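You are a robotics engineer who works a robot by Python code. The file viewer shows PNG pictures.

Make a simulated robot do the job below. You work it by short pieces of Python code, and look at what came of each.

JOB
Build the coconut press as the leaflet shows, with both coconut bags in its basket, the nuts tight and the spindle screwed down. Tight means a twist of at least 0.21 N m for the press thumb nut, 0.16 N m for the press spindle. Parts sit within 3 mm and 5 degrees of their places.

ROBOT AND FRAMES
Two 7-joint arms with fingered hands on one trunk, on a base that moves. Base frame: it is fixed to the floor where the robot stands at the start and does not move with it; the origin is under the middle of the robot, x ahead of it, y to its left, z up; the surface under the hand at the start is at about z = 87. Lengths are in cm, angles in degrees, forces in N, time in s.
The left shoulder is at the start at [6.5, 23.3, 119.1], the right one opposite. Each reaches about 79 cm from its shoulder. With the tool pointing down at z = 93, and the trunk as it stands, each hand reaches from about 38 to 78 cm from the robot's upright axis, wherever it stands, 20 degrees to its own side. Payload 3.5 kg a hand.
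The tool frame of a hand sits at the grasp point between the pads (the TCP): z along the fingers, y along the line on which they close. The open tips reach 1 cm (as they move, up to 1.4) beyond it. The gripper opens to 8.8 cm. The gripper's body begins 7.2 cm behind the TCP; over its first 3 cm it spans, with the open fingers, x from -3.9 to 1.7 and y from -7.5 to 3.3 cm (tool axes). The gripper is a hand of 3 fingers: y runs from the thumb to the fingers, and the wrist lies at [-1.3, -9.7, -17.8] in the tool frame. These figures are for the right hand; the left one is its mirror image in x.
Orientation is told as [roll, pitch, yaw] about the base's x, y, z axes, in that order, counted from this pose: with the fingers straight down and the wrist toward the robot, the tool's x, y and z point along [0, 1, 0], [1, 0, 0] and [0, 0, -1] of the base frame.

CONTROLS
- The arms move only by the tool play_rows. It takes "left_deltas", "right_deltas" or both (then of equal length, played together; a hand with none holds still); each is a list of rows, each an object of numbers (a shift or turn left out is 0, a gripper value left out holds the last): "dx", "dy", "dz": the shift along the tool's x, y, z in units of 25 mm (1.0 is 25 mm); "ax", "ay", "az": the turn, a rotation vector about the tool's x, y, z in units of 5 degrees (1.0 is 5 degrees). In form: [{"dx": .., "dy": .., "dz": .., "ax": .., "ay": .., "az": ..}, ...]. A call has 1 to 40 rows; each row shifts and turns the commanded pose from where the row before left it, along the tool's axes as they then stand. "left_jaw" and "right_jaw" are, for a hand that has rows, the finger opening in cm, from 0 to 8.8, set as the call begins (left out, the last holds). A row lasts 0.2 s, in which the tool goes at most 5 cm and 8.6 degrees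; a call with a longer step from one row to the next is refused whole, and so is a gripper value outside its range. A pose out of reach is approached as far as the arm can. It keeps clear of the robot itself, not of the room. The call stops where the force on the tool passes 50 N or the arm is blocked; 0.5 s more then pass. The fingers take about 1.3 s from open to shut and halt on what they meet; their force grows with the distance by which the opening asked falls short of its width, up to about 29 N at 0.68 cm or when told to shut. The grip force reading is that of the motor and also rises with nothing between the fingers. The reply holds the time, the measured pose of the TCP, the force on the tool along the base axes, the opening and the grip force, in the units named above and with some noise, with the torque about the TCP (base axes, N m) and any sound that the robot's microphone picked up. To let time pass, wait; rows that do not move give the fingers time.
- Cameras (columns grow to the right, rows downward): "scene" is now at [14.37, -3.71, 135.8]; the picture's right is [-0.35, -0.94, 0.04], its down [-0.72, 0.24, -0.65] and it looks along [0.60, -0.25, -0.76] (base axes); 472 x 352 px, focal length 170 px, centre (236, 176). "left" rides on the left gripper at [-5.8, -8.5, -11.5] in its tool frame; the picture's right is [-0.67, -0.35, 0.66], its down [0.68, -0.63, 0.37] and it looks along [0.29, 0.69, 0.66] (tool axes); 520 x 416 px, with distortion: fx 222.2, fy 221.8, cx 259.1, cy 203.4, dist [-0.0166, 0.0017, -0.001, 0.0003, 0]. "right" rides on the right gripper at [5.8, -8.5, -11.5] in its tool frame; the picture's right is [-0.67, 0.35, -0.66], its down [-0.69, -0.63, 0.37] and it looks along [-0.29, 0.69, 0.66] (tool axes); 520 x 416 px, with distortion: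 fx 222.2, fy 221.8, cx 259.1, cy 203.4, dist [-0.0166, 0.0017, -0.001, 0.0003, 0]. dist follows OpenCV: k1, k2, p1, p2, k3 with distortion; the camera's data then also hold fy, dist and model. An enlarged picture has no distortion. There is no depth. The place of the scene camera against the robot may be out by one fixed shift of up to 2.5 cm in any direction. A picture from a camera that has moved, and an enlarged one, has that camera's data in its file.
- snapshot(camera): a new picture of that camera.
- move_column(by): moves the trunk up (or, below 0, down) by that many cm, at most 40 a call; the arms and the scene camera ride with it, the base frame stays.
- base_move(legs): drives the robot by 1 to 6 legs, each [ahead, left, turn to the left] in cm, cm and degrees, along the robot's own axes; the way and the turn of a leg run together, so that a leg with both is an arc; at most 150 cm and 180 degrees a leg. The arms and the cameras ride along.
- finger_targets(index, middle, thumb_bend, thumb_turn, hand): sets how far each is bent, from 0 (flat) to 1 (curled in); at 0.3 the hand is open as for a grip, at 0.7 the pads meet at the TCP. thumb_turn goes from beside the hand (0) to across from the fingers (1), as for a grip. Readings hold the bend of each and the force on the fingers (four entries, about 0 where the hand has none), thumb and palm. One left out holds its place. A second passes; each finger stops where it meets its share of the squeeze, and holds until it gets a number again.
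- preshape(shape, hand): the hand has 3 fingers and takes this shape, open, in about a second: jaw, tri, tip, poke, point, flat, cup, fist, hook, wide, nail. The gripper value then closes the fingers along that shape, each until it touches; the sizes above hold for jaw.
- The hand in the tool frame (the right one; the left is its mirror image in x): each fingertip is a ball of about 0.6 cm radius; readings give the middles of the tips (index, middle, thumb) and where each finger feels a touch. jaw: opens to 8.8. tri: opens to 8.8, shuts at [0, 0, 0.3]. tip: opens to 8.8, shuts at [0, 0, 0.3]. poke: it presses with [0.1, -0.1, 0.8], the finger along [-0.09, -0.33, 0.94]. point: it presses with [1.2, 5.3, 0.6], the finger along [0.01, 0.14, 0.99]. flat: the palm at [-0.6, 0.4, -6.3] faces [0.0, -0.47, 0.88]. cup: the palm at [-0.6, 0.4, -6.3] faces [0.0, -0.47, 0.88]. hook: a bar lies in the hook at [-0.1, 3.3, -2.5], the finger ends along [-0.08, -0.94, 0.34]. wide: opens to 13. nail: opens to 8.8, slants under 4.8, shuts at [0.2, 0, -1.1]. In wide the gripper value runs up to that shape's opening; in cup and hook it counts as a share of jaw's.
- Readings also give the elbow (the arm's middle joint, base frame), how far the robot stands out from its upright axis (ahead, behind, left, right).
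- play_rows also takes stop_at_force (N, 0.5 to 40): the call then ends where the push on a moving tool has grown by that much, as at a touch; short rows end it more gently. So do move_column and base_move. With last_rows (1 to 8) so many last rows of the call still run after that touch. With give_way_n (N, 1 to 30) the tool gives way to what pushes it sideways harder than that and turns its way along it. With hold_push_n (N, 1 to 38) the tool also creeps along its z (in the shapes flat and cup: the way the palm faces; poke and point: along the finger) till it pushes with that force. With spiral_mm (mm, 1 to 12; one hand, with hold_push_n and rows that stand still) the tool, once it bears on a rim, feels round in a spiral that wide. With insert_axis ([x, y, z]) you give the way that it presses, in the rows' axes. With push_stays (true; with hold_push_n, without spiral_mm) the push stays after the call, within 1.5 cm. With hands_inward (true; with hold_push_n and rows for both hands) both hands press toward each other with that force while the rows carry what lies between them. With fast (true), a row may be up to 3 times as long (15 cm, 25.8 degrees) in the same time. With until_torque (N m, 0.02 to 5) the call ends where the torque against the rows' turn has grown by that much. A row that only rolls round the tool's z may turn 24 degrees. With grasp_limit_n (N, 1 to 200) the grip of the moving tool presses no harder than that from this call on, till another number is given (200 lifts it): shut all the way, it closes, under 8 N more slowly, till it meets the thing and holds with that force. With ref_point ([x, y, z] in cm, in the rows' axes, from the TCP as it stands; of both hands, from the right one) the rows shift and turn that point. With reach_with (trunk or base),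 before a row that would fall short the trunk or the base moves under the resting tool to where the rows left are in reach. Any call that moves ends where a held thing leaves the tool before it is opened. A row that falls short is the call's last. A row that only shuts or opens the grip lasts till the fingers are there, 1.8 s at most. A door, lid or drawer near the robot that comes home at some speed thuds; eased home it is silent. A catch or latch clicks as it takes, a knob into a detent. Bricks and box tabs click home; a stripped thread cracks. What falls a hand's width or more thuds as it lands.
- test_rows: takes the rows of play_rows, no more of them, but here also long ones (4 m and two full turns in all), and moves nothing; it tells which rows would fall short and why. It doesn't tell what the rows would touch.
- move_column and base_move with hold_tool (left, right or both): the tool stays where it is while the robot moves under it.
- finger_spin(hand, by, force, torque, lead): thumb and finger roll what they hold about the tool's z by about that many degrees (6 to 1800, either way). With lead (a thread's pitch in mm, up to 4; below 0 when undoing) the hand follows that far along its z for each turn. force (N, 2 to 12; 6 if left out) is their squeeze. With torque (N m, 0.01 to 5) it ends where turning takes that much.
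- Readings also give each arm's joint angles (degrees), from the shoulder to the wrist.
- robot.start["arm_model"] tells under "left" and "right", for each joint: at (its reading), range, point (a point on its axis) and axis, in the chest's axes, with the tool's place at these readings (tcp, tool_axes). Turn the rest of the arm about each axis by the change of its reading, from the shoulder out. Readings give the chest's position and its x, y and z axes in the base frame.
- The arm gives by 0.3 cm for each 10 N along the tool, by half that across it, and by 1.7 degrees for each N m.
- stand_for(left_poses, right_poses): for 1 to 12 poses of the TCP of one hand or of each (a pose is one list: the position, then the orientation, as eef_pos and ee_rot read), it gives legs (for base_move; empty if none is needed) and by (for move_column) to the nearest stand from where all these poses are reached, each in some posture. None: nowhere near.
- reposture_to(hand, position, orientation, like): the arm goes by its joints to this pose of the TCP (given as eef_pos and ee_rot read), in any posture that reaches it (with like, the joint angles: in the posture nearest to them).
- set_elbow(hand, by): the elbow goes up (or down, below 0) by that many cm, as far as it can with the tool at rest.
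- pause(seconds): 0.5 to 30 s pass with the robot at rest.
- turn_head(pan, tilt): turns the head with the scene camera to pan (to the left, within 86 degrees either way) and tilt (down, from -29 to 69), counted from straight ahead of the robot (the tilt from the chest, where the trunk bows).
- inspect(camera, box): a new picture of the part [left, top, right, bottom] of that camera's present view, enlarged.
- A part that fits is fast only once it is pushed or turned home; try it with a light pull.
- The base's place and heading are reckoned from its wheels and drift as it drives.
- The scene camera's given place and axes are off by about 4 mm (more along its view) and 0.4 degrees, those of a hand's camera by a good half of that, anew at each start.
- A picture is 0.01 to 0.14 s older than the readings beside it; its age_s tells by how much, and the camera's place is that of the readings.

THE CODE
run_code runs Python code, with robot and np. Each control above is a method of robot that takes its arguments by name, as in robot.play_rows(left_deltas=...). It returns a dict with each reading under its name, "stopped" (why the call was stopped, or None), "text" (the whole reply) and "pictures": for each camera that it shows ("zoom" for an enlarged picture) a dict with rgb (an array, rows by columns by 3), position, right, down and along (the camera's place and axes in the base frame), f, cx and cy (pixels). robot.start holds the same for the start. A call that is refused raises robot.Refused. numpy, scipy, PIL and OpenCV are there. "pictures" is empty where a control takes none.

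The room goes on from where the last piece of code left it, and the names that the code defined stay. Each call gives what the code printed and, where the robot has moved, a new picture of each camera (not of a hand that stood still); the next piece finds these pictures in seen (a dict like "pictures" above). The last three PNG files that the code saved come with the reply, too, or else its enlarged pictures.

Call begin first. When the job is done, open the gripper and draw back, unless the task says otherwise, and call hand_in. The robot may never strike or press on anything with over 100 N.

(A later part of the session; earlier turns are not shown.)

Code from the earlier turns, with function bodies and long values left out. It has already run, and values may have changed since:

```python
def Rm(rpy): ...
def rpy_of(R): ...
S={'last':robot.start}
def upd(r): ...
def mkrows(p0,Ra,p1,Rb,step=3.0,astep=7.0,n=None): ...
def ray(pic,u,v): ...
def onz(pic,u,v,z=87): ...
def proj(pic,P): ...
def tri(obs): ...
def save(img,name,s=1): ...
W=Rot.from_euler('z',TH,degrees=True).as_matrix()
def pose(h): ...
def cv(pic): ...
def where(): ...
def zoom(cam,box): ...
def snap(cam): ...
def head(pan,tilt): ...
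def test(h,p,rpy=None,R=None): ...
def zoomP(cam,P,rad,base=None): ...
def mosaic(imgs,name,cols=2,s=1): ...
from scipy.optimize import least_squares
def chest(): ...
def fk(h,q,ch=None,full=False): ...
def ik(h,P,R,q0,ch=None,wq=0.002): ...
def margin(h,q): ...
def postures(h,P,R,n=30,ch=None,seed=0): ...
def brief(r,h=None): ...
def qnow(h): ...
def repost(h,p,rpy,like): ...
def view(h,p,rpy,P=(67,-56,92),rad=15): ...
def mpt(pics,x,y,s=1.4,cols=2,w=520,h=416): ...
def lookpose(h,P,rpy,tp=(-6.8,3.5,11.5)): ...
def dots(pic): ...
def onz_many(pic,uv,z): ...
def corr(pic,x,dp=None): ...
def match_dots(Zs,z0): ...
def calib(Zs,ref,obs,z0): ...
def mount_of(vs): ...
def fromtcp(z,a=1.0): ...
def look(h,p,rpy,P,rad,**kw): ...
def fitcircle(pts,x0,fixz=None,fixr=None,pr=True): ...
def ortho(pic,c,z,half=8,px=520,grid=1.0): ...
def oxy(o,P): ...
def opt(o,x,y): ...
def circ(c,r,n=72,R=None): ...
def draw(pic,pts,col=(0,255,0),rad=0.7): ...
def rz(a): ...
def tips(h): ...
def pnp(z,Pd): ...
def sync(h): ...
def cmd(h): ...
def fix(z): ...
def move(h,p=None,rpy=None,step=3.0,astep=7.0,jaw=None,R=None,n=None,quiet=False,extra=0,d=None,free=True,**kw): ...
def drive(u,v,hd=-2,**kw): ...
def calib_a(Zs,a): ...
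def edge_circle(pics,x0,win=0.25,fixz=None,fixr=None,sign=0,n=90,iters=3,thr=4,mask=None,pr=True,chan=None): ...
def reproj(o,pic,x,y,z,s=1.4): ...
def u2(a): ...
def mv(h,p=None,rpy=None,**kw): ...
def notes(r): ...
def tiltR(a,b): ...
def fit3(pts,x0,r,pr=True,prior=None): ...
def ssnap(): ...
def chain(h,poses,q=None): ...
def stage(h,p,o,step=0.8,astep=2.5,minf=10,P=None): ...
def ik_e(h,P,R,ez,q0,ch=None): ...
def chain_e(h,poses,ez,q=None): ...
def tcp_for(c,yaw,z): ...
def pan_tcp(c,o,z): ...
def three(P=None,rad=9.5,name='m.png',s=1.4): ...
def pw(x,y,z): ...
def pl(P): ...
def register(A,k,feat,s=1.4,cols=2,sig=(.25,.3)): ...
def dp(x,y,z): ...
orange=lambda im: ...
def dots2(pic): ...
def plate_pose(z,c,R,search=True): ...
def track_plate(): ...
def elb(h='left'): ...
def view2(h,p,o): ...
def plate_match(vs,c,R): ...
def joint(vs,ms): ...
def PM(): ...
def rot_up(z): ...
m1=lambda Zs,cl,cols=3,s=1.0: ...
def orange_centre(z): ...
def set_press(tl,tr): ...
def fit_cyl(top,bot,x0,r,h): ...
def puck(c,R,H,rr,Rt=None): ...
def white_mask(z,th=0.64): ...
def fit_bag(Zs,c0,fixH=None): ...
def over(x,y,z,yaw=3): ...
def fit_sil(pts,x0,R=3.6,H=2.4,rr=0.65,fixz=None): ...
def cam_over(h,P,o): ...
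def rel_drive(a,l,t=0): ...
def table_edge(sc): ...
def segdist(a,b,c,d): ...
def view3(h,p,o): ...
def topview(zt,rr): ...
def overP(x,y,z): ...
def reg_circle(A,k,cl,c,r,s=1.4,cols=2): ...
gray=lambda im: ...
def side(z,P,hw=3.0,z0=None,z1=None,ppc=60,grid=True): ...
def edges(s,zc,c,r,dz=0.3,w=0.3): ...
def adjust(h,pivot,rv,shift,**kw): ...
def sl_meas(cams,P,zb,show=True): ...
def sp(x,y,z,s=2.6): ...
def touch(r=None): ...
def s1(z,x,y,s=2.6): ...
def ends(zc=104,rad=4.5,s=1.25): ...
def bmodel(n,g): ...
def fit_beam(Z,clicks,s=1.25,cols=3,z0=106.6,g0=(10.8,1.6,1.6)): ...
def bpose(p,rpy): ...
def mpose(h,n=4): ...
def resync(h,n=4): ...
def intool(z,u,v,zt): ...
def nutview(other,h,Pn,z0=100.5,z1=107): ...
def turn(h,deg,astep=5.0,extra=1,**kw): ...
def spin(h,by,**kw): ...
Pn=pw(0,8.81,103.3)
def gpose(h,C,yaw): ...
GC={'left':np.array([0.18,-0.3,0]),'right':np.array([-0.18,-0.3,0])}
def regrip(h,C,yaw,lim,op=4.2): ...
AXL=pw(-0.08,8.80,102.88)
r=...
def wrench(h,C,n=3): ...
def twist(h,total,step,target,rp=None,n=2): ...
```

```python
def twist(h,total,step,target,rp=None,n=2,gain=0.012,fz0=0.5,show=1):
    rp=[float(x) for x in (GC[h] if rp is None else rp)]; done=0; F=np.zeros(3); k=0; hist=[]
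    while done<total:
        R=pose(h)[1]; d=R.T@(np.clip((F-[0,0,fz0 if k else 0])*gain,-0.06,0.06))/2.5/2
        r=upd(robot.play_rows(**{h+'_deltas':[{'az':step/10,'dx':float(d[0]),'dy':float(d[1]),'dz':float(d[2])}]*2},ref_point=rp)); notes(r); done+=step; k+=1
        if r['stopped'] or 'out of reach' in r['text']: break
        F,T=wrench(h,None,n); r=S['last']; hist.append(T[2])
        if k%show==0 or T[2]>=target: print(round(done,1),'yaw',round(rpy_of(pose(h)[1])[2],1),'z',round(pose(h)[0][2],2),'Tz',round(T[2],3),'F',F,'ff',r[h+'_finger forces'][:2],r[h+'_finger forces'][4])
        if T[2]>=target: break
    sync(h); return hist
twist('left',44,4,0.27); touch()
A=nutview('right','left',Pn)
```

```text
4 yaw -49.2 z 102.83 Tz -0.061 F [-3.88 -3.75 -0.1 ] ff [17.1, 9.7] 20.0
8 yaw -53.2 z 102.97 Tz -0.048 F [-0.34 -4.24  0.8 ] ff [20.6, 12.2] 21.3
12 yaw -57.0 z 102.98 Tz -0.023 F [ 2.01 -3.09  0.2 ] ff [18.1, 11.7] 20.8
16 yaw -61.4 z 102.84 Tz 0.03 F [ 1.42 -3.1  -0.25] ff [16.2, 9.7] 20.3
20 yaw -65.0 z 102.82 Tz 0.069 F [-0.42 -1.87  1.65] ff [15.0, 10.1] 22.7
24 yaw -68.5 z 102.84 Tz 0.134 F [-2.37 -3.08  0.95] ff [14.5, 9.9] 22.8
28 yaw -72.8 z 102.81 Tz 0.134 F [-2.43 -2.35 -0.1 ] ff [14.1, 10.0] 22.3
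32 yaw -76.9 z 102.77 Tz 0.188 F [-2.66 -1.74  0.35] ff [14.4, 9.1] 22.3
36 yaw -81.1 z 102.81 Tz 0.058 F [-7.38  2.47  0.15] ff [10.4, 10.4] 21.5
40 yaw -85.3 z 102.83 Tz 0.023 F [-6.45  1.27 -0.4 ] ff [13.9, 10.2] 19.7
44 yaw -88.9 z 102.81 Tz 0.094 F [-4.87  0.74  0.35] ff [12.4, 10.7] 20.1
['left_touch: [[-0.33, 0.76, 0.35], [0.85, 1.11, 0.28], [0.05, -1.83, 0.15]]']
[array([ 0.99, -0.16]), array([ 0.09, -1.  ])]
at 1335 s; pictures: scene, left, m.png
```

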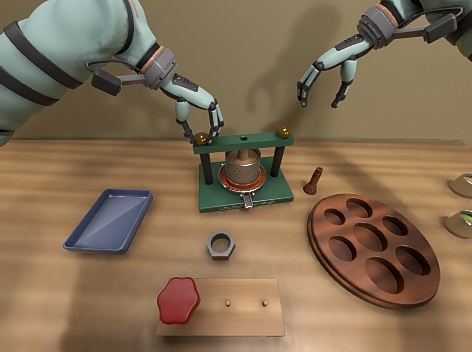

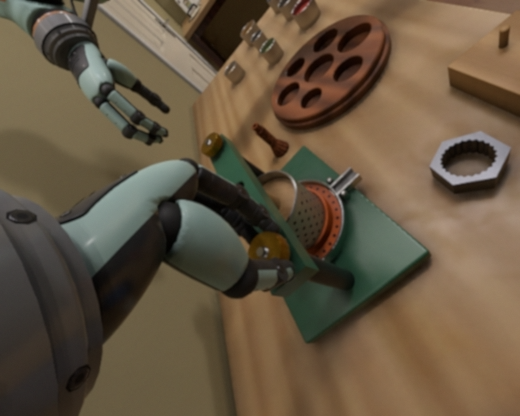

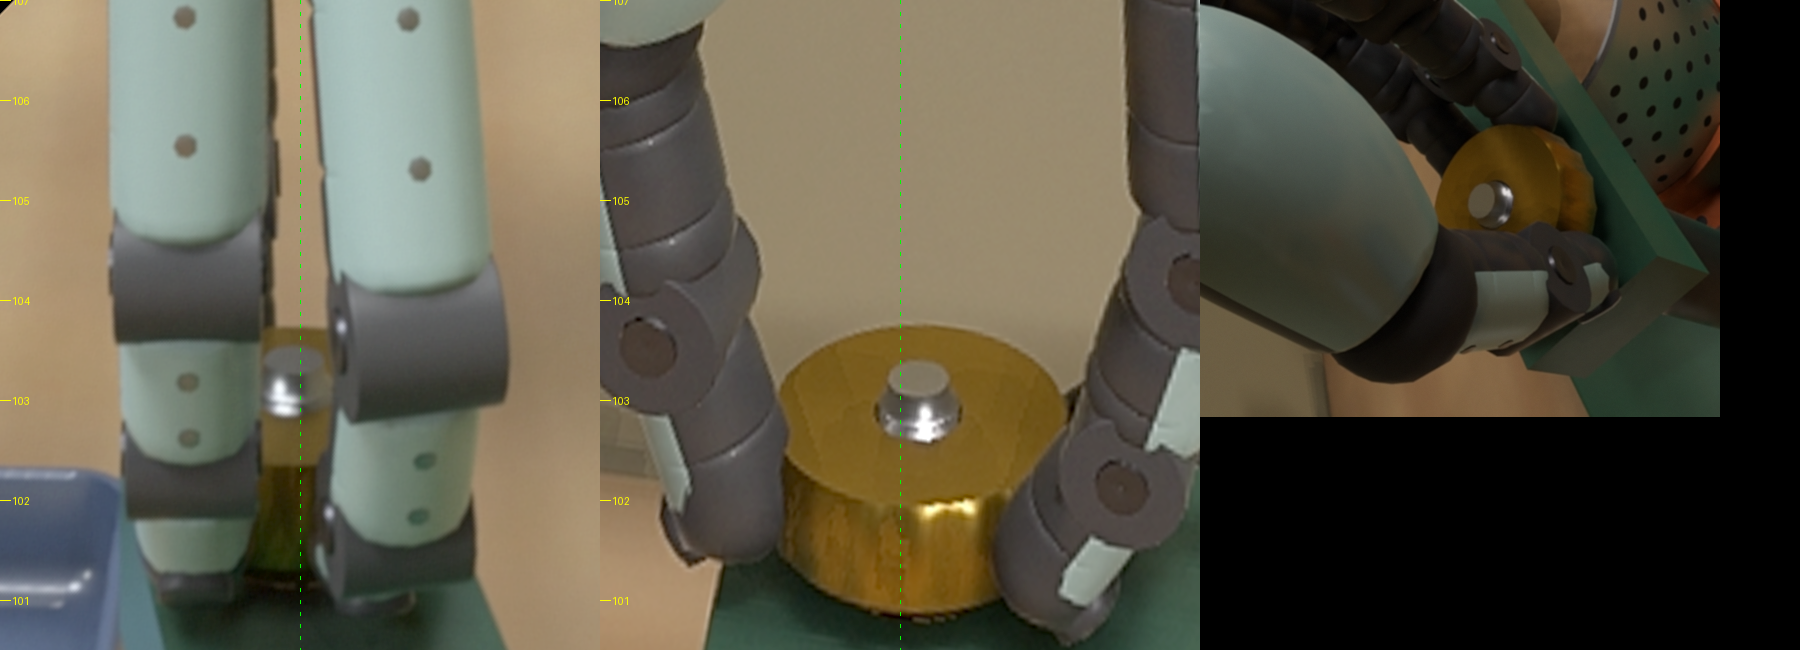

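```python
r=move('left',jaw=4.4,n=1,extra=3,free=False); sync('left')
r=move('left',d=[0,0,3.5],step=0.7,stop_at_force=5); assert not r['stopped']
mv('left',pw(-1,15,107),[0,0,-60],extra=2); where()
A=three(pw(0,0,100),12.5)
```

```text
left pos [ 58.69 -53.49 102.81] rot [  0.    0.3 -89. ] F [-0.22  0.88  0.1 ] T [-0.01 -0.03  0.03] gap 4.32 gf 0.1 ff [0.0, 0.0, 0.1, 0.0, 0.1, 0.0] q [ 98  55 -49  92 138 -95   7]
left pos [ 58.8  -53.42 106.37] rot [  0.    0.3 -89. ] F [ 0.76 -0.04  0.  ] T [-0.    0.01 -0.02] gap 4.32 gf 0.1 ff [0.0, 0.0, 0.1, 0.0, 0.0, 0.0] q [103  55 -49  88 142 -99   8]
robot [  4.6  -54.67] -6.100000000000001 chest z 105.33 travel [-13.7, 31.8]
at 1342 s; pictures: scene, left, m.png
```

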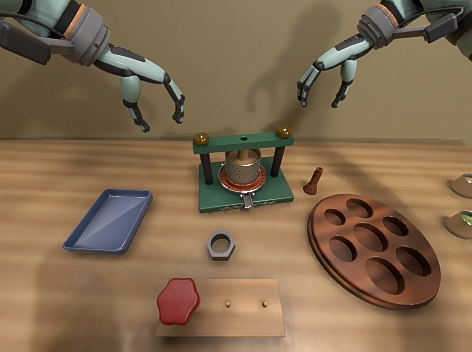

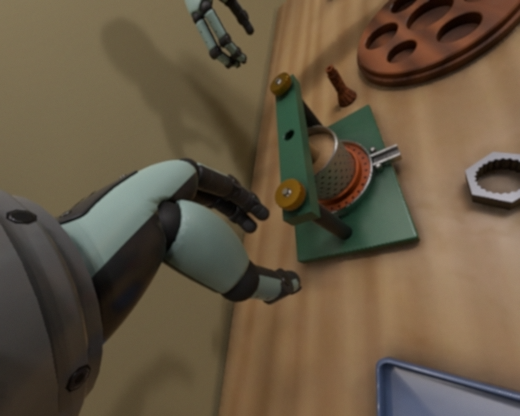

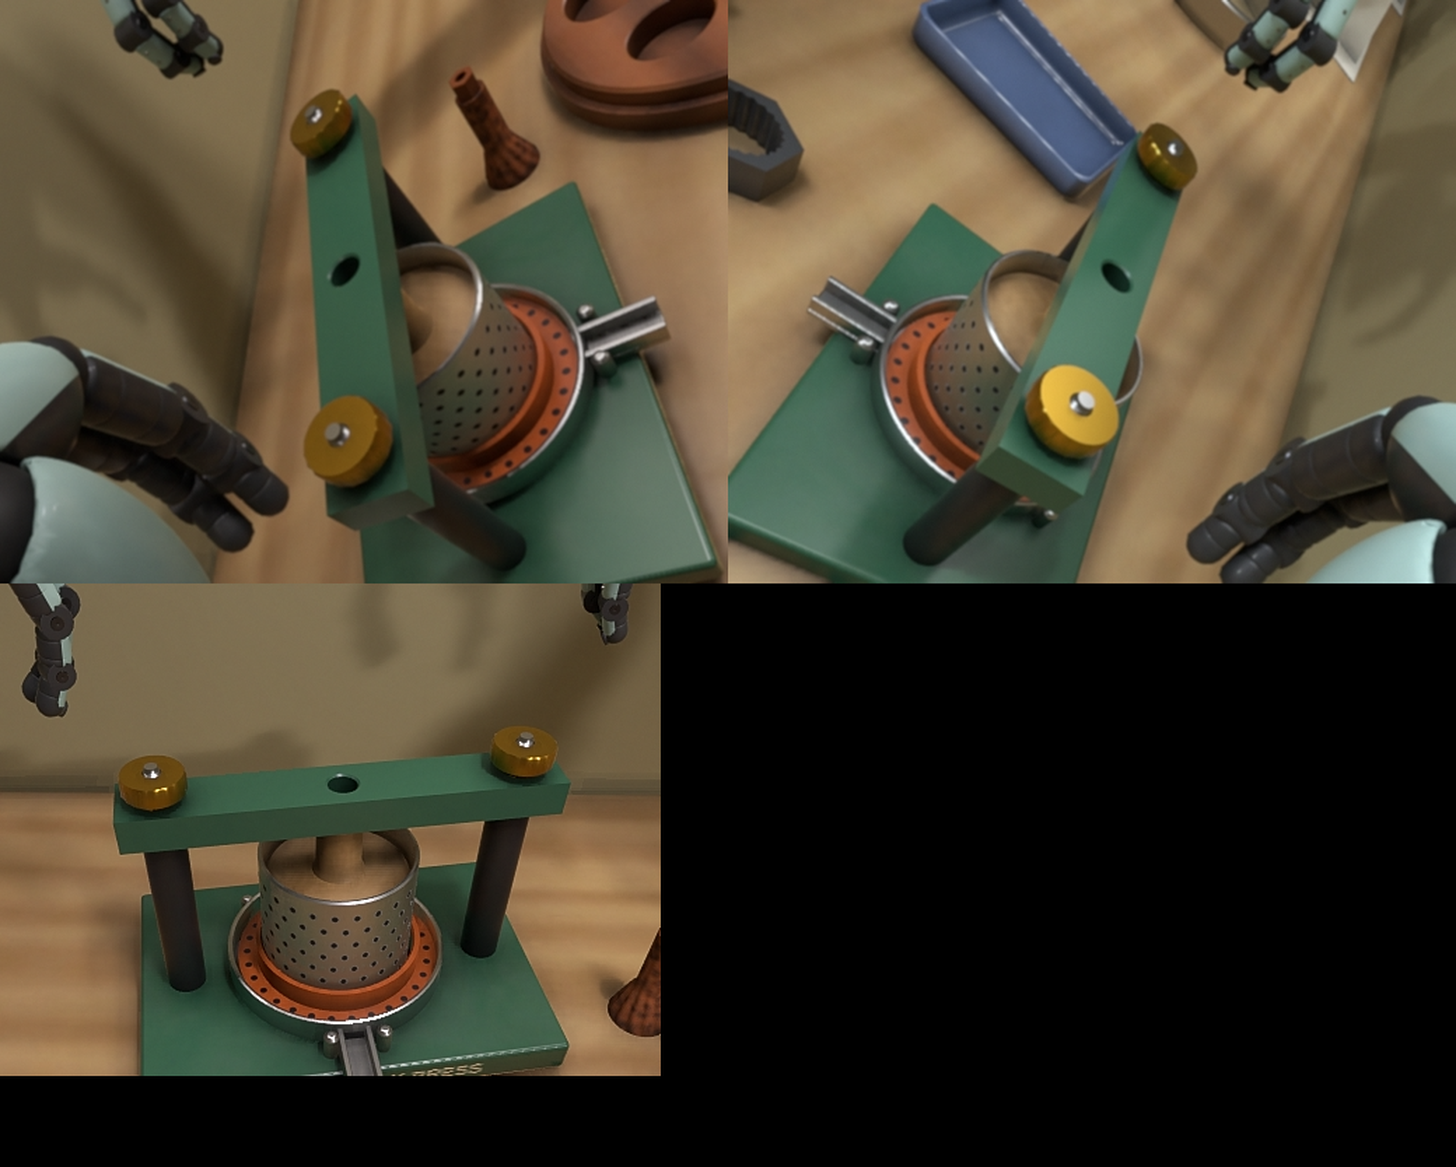

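```python
TL=[mpt(A,*q) for q in ((335,432),(1174,146),(151,767))]; TR=[mpt(A,*q) for q in ((313,114),(1084,401),(526,738))]
for T in (TL,TR): print(pl(tri(T[:2])[0]),[pl(onz(*t,z=103.35)) for t in T])
print(r['left_fingertips'], S['last']['left_bend'])
```

```text
[ -0.31   8.76 103.34] [array([ -0.2 ,   8.74, 103.35]), array([ -0.42,   8.64, 103.35]), array([ -0.36,   8.58, 103.35])]
[ -0.15  -8.68 103.27] [array([ -0.17,  -8.54, 103.35]), array([ -0.2 ,  -8.77, 103.35]), array([ -0.32,  -8.97, 103.35])]
[[-0.56, 2.81, 0.39], [0.9, 2.77, 0.39], [0.05, -2.93, 0.26]] [0.5, 0.5, 0.5, 1.0]
at 1342 s; pictures: none, as the robot has not moved
```

```python
set_press([pw(-0.31,8.72,0)],[pw(-0.17,-8.72,0)])
mv('right',pw(0,-9,108),[0,0,55],jaw=0.3)
mv('right',pw(0,-4.0,105),[0,0,42],step=1.5,extra=2)
r=move('right',pw(0,-4.0,102.0),[0,0,42],step=0.25,stop_at_force=3,extra=1)
print(tips('right'))
AXL=pw(0,8.76,102.9)
mv('left',gpose('left',AXL+[0,0,3],-20),[0,0,-20],astep=5,jaw=4.2)
r=move('left',gpose('left',AXL,-20),[0,0,-20],step=0.5,stop_at_force=4,extra=2); assert not r['stopped']
A=[zoomP('left',AXL,3.5),zoomP('right',pw(0,0,103),9),fix(zoomP('scene',pw(0,0,103),13))]
mosaic(A,'m.png',2,1.4)
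```

```text
press [ 59.45 -61.81] 2.82 half 8.72
right pos [ 59.56 -65.85 102.56] rot [-0.1  0.2 42.1] F [-2.52 -2.97 20.2 ] T [-0.08  0.22 -0.02] gap 0.3 gf 0.0 ff [0.0, 0.1, 0.0, 0.0, 0.0, 0.1] q [110  59 -66  99 116 -79  42]
[[ 59.84 -64.94 102.34]
 [ 60.72 -65.99 102.3 ]
 [ 58.98 -66.38 102.27]]
left pos [ 59.19 -53.43 102.94] rot [ -0.3  -0.1 -20.1] F [-0.25 -0.2   0.2 ] T [ 0.02 -0.02  0.01] gap 4.18 gf 0.1 ff [0.1, 0.0, 0.0, 0.1, 0.0, 0.1] q [116  60 -70 109 107 -95  92]
at 1353 s; pictures: scene, right, left, m.png
```

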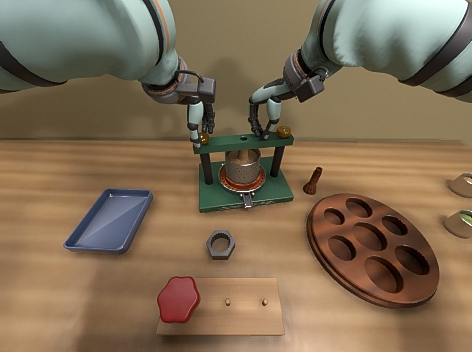

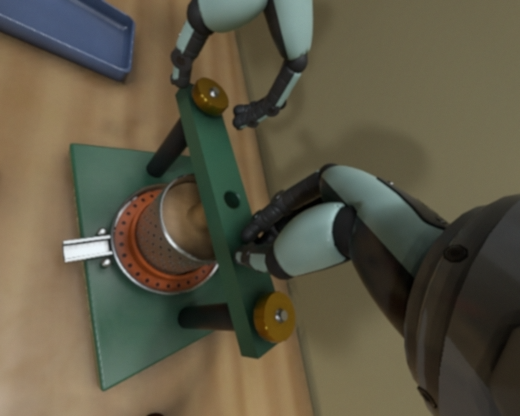

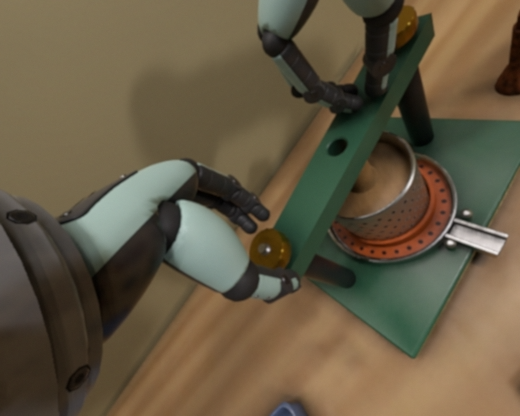

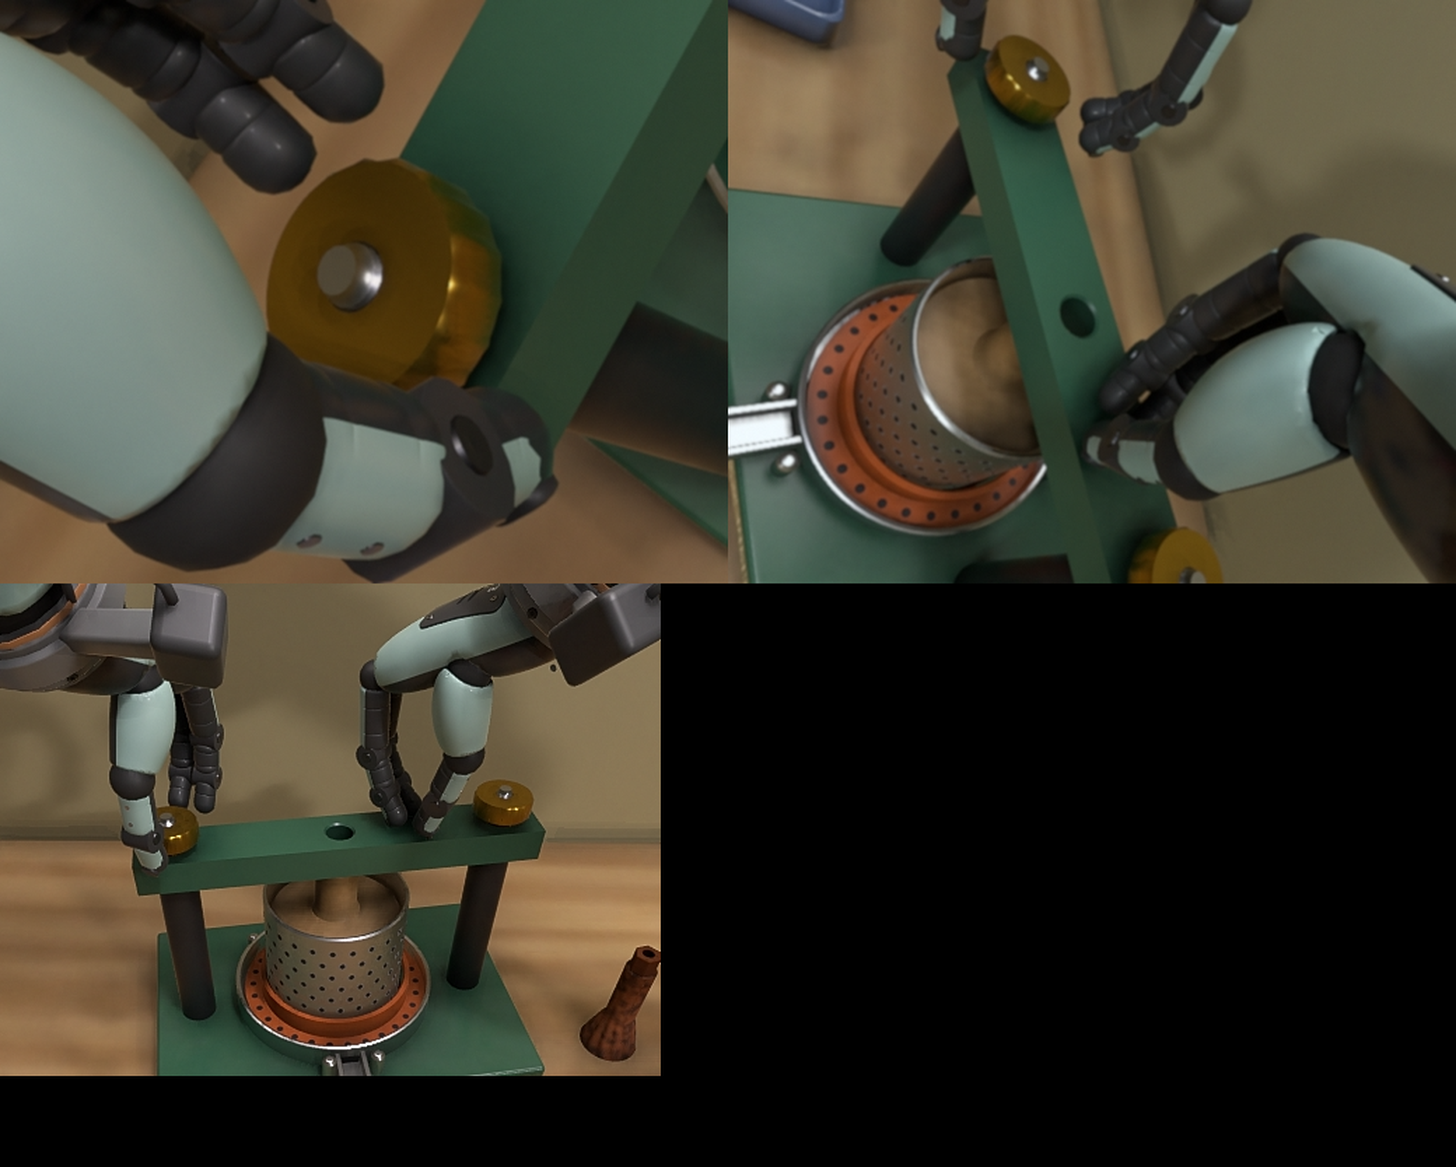

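```python
c=intool(A[0],338/1.4,272/1.4,pose('left')[0][2]-103.35); print(c, wrench('right',None,1))
want=np.array([0.05,-0.25,0]); dd=cmd('left')[1]@np.r_[(c-want)[:2],0]; print(dd)
r=move('left',d=dd,n=1,extra=1,free=False,quiet=True)
r=move('left',jaw=0,n=1,extra=7,grasp_limit_n=200,free=False); touch()
def cfit(h):
    l=[l for l in S['last']['text'].split('\n') if l.startswith(h+'_touch')][0]
    import re; v=np.array([float(x) for x in re.findall(r'-?\d+\.?\d*',l.split(':')[1])]).reshape(-1,3)[:,:2]
    s=least_squares(lambda c:np.linalg.norm(v-c,axis=1)-1.5,[0,-.3]); return s.x
print(cfit('left'),wrench('left',None,4),S['last']['left_finger forces'])
z=zoomP('left',AXL,3.5); mosaic([z],'m.png',1,1.4)
```

```text
[ 0.43 -0.19 -0.41] (array([0.23, 0.51, 5.1 ]), array([-0.13,  0.01, -0.  ]))
[ 0.18  0.34 -0.  ]
left pos [ 59.33 -53.3  103.08] rot [ -0.3   0.  -20.2] F [-2.65 -2.91  0.8 ] T [-0.09  0.14 -0.09] gap 0.55 gf 28.8 ff [18.9, 9.4, 0.0, 0.0, 28.2, 0.0] q [116  61 -70 109 108 -94  92]
['left_touch: [[-0.54, 1.09, 0.4], [1.21, 0.71, 0.38], [-0.42, -1.76, 0.25]]']
[ 0.07 -0.3 ] (array([-1.06, -1.38,  1.35]), array([-0.05,  0.13, -0.07])) [19.8, 13.3, 0.1, 0.0, 30.6, 0.0]
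at 1358 s; pictures: scene, left, m.png
```

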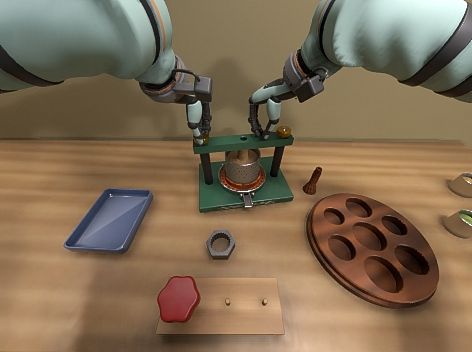

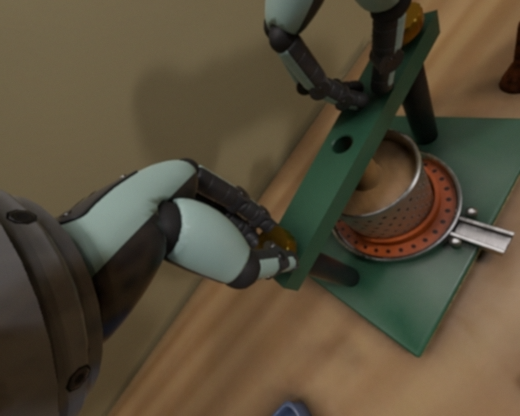

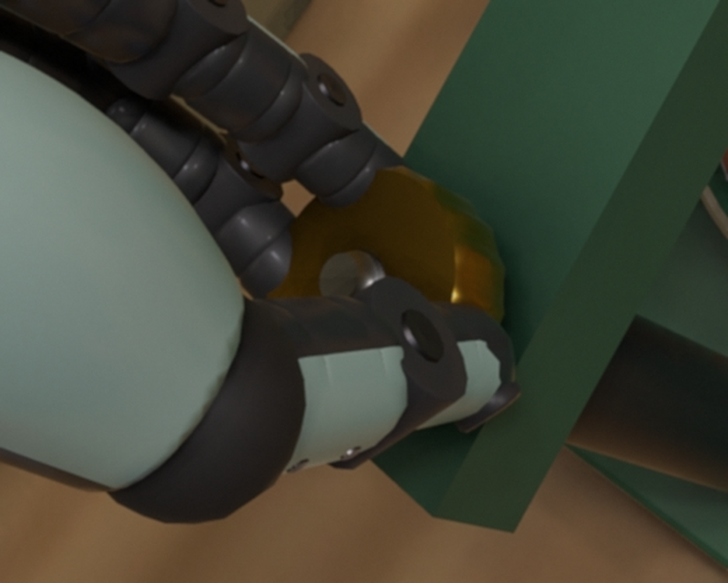

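```python
print(S['last']['left_fingertips'],S['last']['left_bend'])
B=[zoomP('right',AXL,3.5),zoomP('scene',AXL,3.5)]
r=move('left',jaw=4.2,n=1,extra=6,free=False); print(r['left_fingertips'])
B+=[zoomP('left',AXL,3.5),zoomP('right',AXL,3.5)]
mosaic(B,'m.png',2,1.4)
```

```text
[[-0.58, 1.09, 0.45], [0.99, 0.78, 0.52], [-0.5, -1.71, 0.24]] [0.64, 0.67, 0.62, 0.98]
left pos [ 59.52 -53.17 102.91] rot [ -0.2  -0.1 -20.1] F [-0.23  0.34  0.4 ] T [-0.02 -0.01  0.02] gap 4.18 gf 0.0 ff [0.0, 0.1, 0.0, 0.0, 0.1, 0.0] q [116  61 -70 109 107 -94  92]
[[-0.5, 2.66, 0.36], [0.9, 2.72, 0.29], [0.01, -2.73, 0.18]]
at 1360 s; pictures: scene, left, m.png
```

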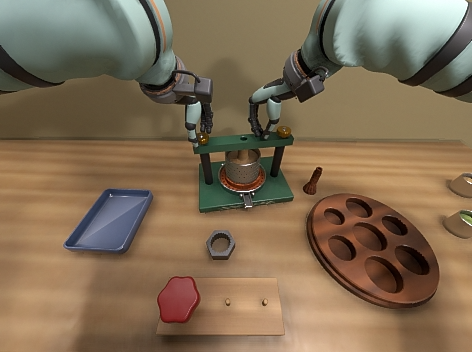

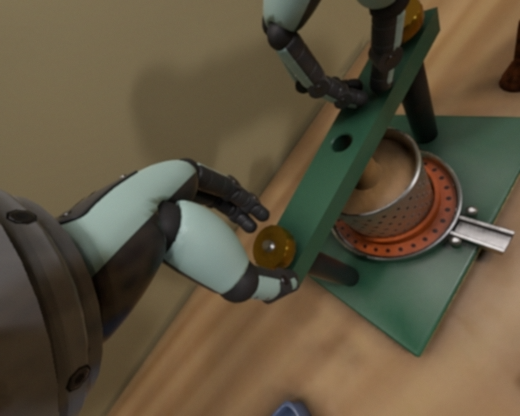

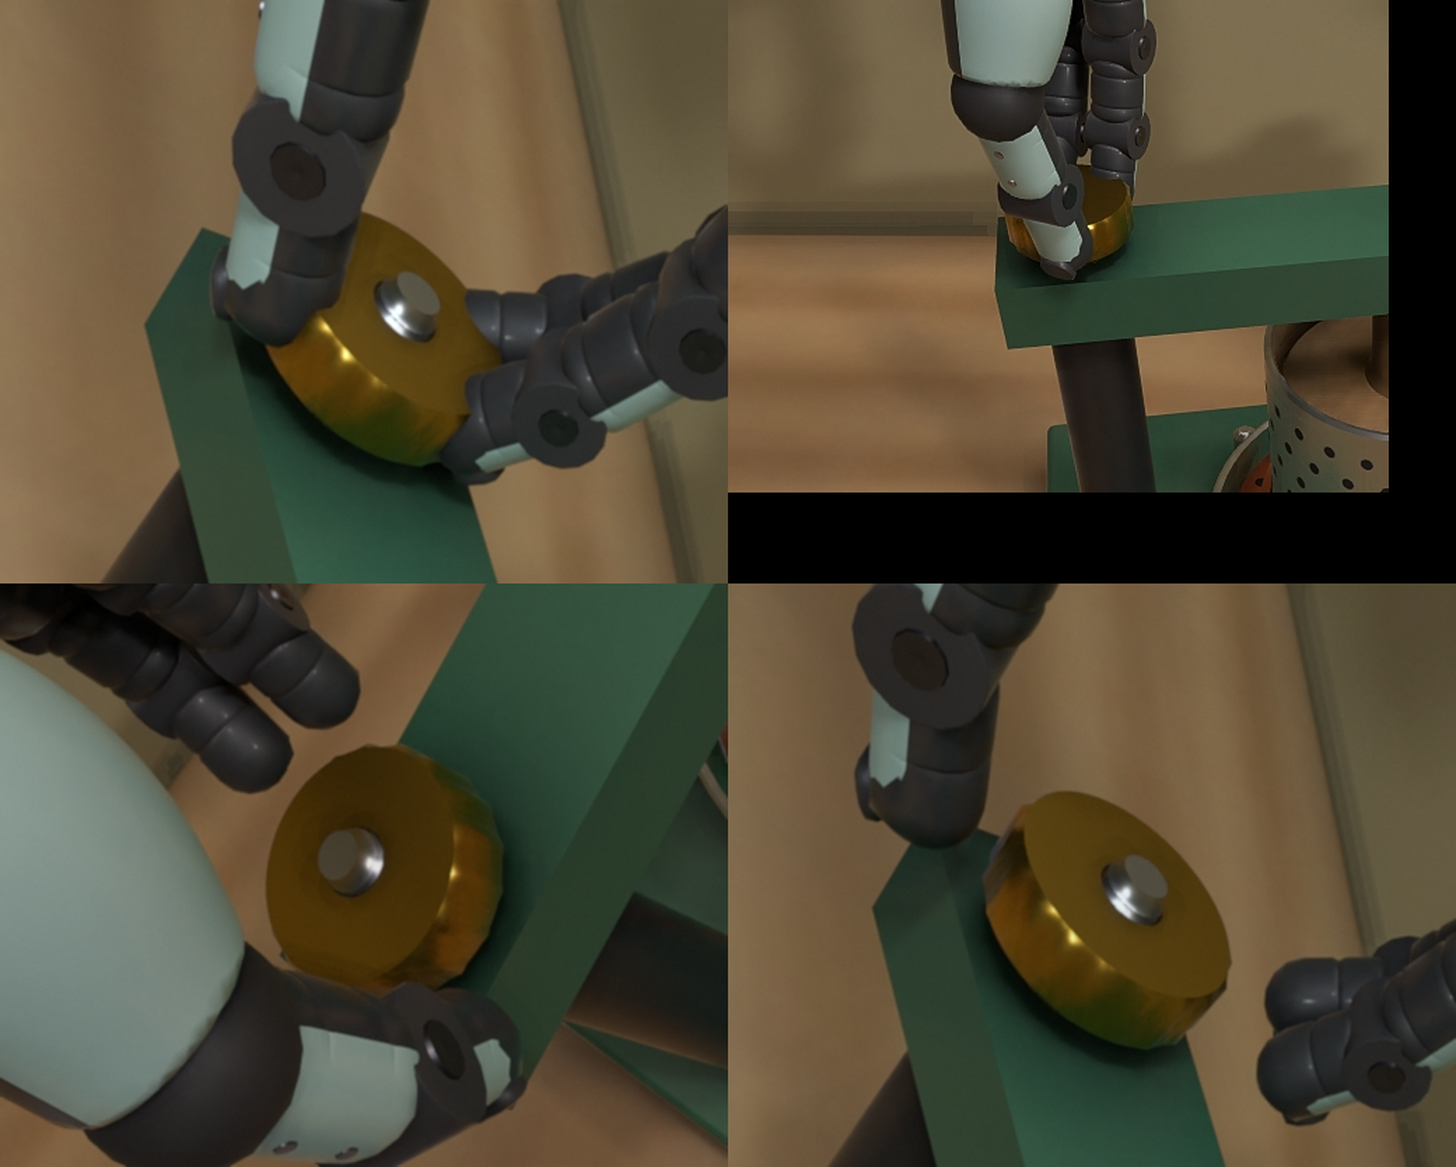

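```python
c=intool(B[2],338/1.4,(857-582.4)/1.4,pose('left')[0][2]-103.35); print(c)
want=np.array([-0.05,-0.25,0]); dd=cmd('left')[1]@np.r_[(c-want)[:2],0]+[0,0,-0.17]; print(dd)
r=move('left',d=dd,n=2,extra=1,free=False,quiet=True)
r=move('left',jaw=0,n=1,extra=7,grasp_limit_n=21,free=False); touch(); print(r['left_fingertips'])
F,T0=wrench('left',None,4); print(F,T0)
r=turn('left',58,astep=1.5,until_torque=float(0.26-T0[2]),ref_point=[-0.05,-0.3,0]); print(r['stopped']); touch(); print(r['left_fingertips'])
print(wrench('left',None,4))
B=[zoomP('left',AXL,3.5),zoomP('right',AXL,3.5)]
mosaic(B,'m.png',2,1.4)
```

```text
[ 0.05 -0.24 -0.44]
[ 0.04  0.09 -0.17]
left pos [ 59.78 -52.22 103.  ] rot [ -0.7  -0.1 -19.8] F [15.73 13.03  2.8 ] T [-0.86  0.34 -0.28] gap 0.3 gf 21.3 ff [12.3, 0.0, 0.1, 0.0, 0.0, 0.1] q [115  62 -70 109 107 -94  91]
['left_touch: [[-0.8, 1.14, 0.52], -, -]', 'right_touch: [-, [-0.6, 0.59, 0.95], [0.22, -1.15, 1.09]]']
[[-0.8, 1.21, 0.52], [0.98, -0.13, 0.27], [0.5, -0.39, -0.04]]
[11.57 -2.83 -1.42] [-0.01 -0.01  0.03]
left pos [ 59.82 -53.54 103.49] rot [  0.2  -0.3 -77.3] F [  1.06 -13.69  15.1 ] T [0.08 0.06 0.17] gap 0.0 gf 20.6 ff [27.9, 0.0, 0.1, 0.0, 0.0, 0.1] q [100  58 -51  93 131 -89  16]
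turned 57.8
None
['left_touch: [[-0.5, -0.93, 0.35], -, -]']
[[-0.3, -1.14, -0.26], [0.67, -1.04, -0.22], [0.06, 1.6, -0.8]]
(array([  0.03, -12.85,  15.38]), array([0.03, 0.08, 0.15]))
at 1380 s; pictures: scene, left, m.png
```

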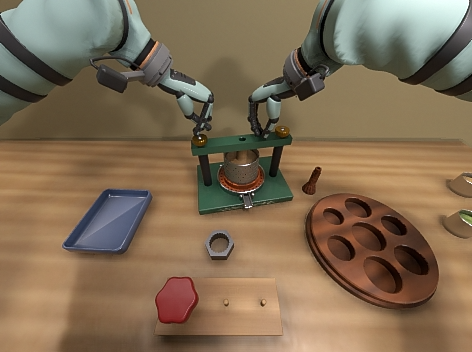

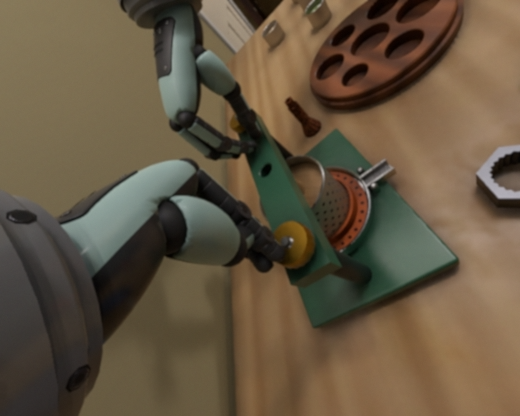

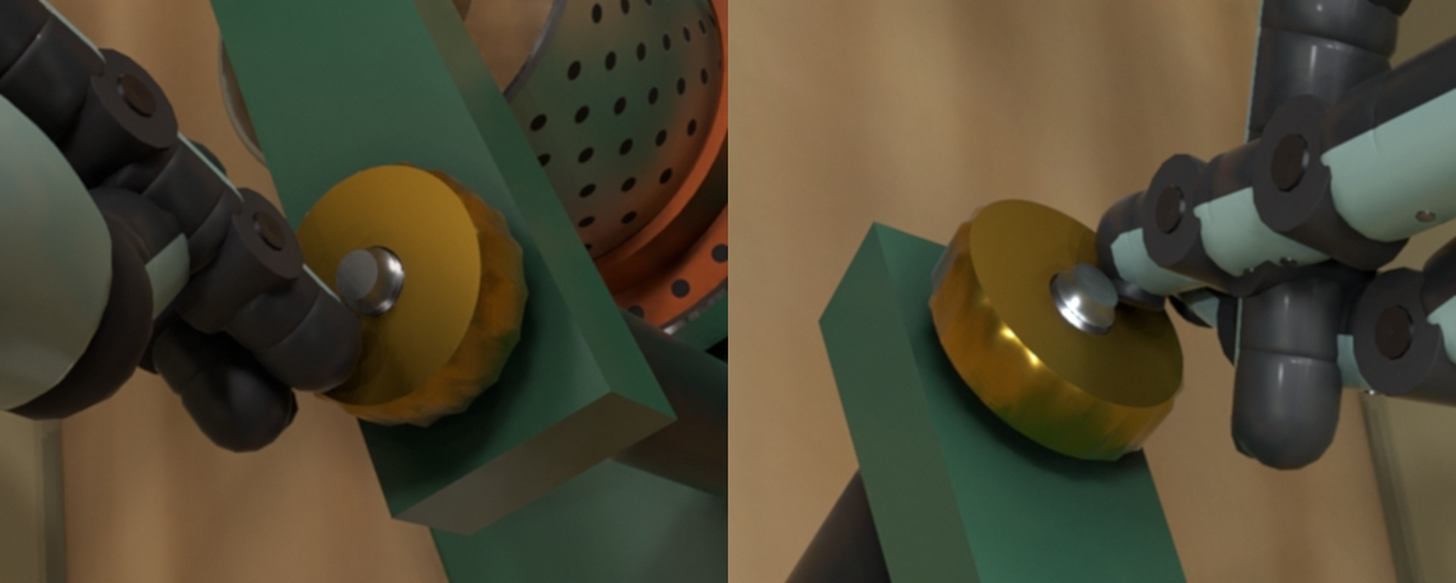

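```python
sync('left')
r=move('left',d=[0.1,-0.2,2.2],step=0.4,extra=1)
r=move('left',jaw=4.5,n=1,extra=8); print(r['left_fingertips'])
print('right',wrench('right',None,1))
sync('right'); r=move('right',d=[0,0,3.5],step=0.6,extra=1)
mv('left',pw(-1,15,107),[0,0,-60],extra=1)
mv('right',pw(-2,-15,108),[0,0,55],jaw=4.5,extra=2)
A=three(pw(0,0,98),13)
```

```text
left pos [ 60.16 -53.16 104.99] rot [  0.2  -0.3 -77.4] F [-1.36 -0.08 -0.4 ] T [0.03 0.01 0.02] gap 0.0 gf 21.3 ff [0.0, 0.0, 0.1, 0.1, 0.1, 0.1] q [102  58 -51  91 133 -92  16]
left pos [ 60.16 -53.16 104.97] rot [  0.2  -0.3 -77.4] F [ 0.13 -0.06 -1.2 ] T [-0.01 -0.01 -0.03] gap 4.3 gf 0.1 ff [0.0, 0.0, 0.0, 0.1, 0.0, 0.0] q [102  58 -51  91 133 -91  16]
[[-0.42, 2.81, 0.34], [0.9, 2.87, 0.34], [0.09, -2.88, 0.32]]
right (array([-0.5 , -0.08,  0.1 ]), array([ 0.01, -0.03, -0.01]))
right pos [ 59.58 -65.74 106.36] rot [ 0.   0.1 42.1] F [ 0.33  0.55 -0.5 ] T [ 0.01 -0.04  0.01] gap 0.28 gf 0.2 ff [0.1, 0.0, 0.1, 0.0, 0.1, 0.1] q [114  58 -65  95 121 -83  42]
at 1392 s; pictures: scene, right, left, m.png
```

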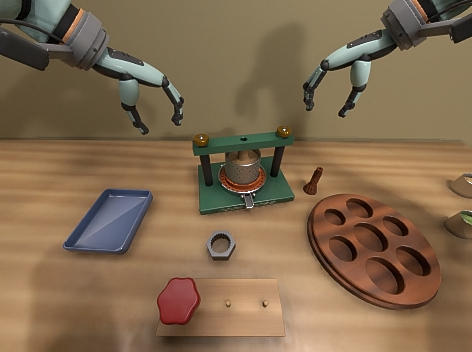

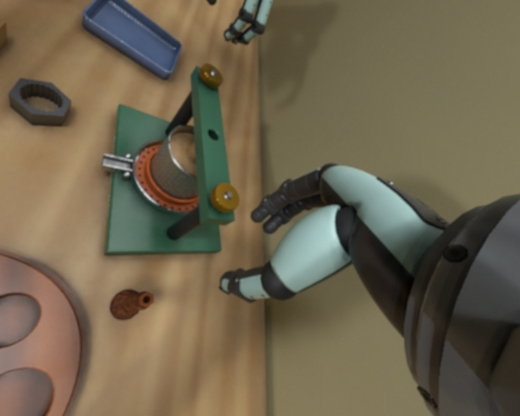

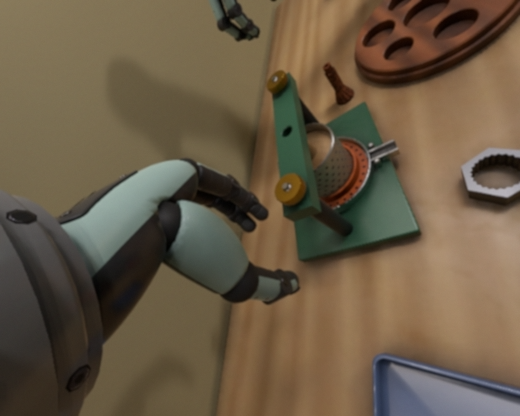

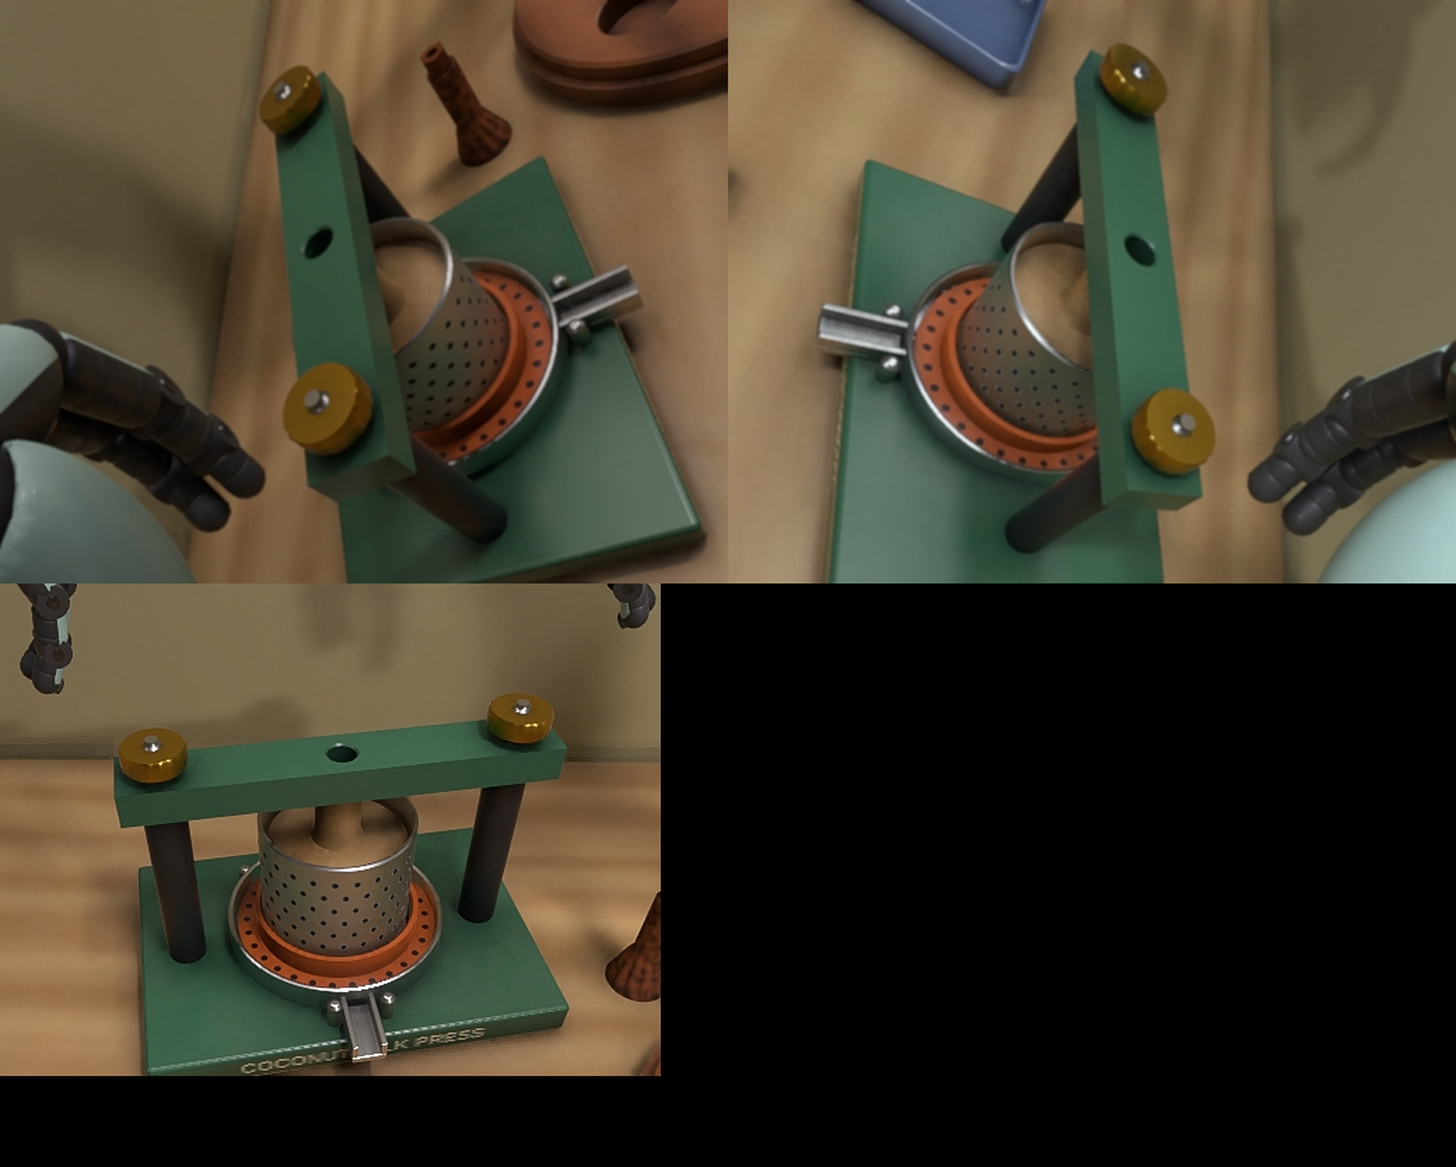

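```python
TL=[mpt(A,*q) for q in ((313,400),(1142,71),(151,741))]; TR=[mpt(A,*q) for q in ((282,90),(1187,423),(522,704))]
for T in (TL,TR): print(pl(tri(T[:2])[0]),[pl(onz(*t,z=103.35)) for t in T])
set_press([onz(*t,z=103.35) for t in TL[:2]],[onz(*t,z=103.35) for t in TR[:2]])
def steady(h,y,yaw,push=18):
    mv(h,pw(0,y*1.5,107.5),[0,0,yaw],jaw=0.4,grasp_limit_n=5)
    mv(h,pw(0,y,103.3),[0,0,yaw],step=1.0,extra=1)
    r=upd(robot.play_rows(**{h+'_deltas':[{'dx':0}]*10},hold_push_n=push,push_stays=True)); sync(h); brief(r,h); touch(); return r
steady('left',4.0,-38)
AXR=pw(0,-8.78,102.9)
GC={'left':np.array([0.22,-0.3,0]),'right':np.array([-0.22,-0.3,0])}
mv('right',gpose('right',AXR+[0,0,3],70),[0,0,70],astep=5,jaw=4.2)
r=move('right',gpose('right',AXR,70),[0,0,70],step=0.4,stop_at_force=4,extra=3); assert not r['stopped']
print(r['left_ft_force'])
A=[zoomP('right',AXR,3.5),zoomP('left',pw(0,-5,103),7),fix(zoomP('scene',pw(0,0,103),13))]
mosaic(A,'m.png',2,1.4)
```

```text
[ -0.32   8.73 103.29] [array([ -0.27,   8.75, 103.35]), array([ -0.44,   8.58, 103.35]), array([ -0.62,   8.65, 103.35])]
[  0.16  -8.74 103.32] [array([  0.1 ,  -8.65, 103.35]), array([  0.17,  -8.74, 103.35]), array([ -0.03,  -8.89, 103.35])]
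press [ 59.34 -61.83] 4.45 half 8.684
left pos [ 58.98 -57.54 102.51] rot [ -0.1   0.2 -38.2] F [-0.04  0.09  8.4 ] T [ 0.06  0.07 -0.01] gap 0.43 gf 0.0 ff [0.7, 0.5, 0.0, 0.0, 0.4, 0.0] q [112  55 -66 104 108 -87  72]
['left_touch: [[-0.41, 0.92, 1.01], [0.73, 0.61, 1.04], [-0.32, -1.06, 0.96]]']
right pos [ 59.89 -70.23 102.97] rot [ 0.  -0.1 70. ] F [ 0.07 -0.19 -0.5 ] T [-0.   -0.02  0.04] gap 4.22 gf 0.0 ff [0.0, 0.0, 0.0, 0.1, 0.0, 0.0] q [101  58 -55  86 138 -90   3]
[-0.2, 1.0, 7.9]
at 1402 s; pictures: scene, right, left, m.png
```

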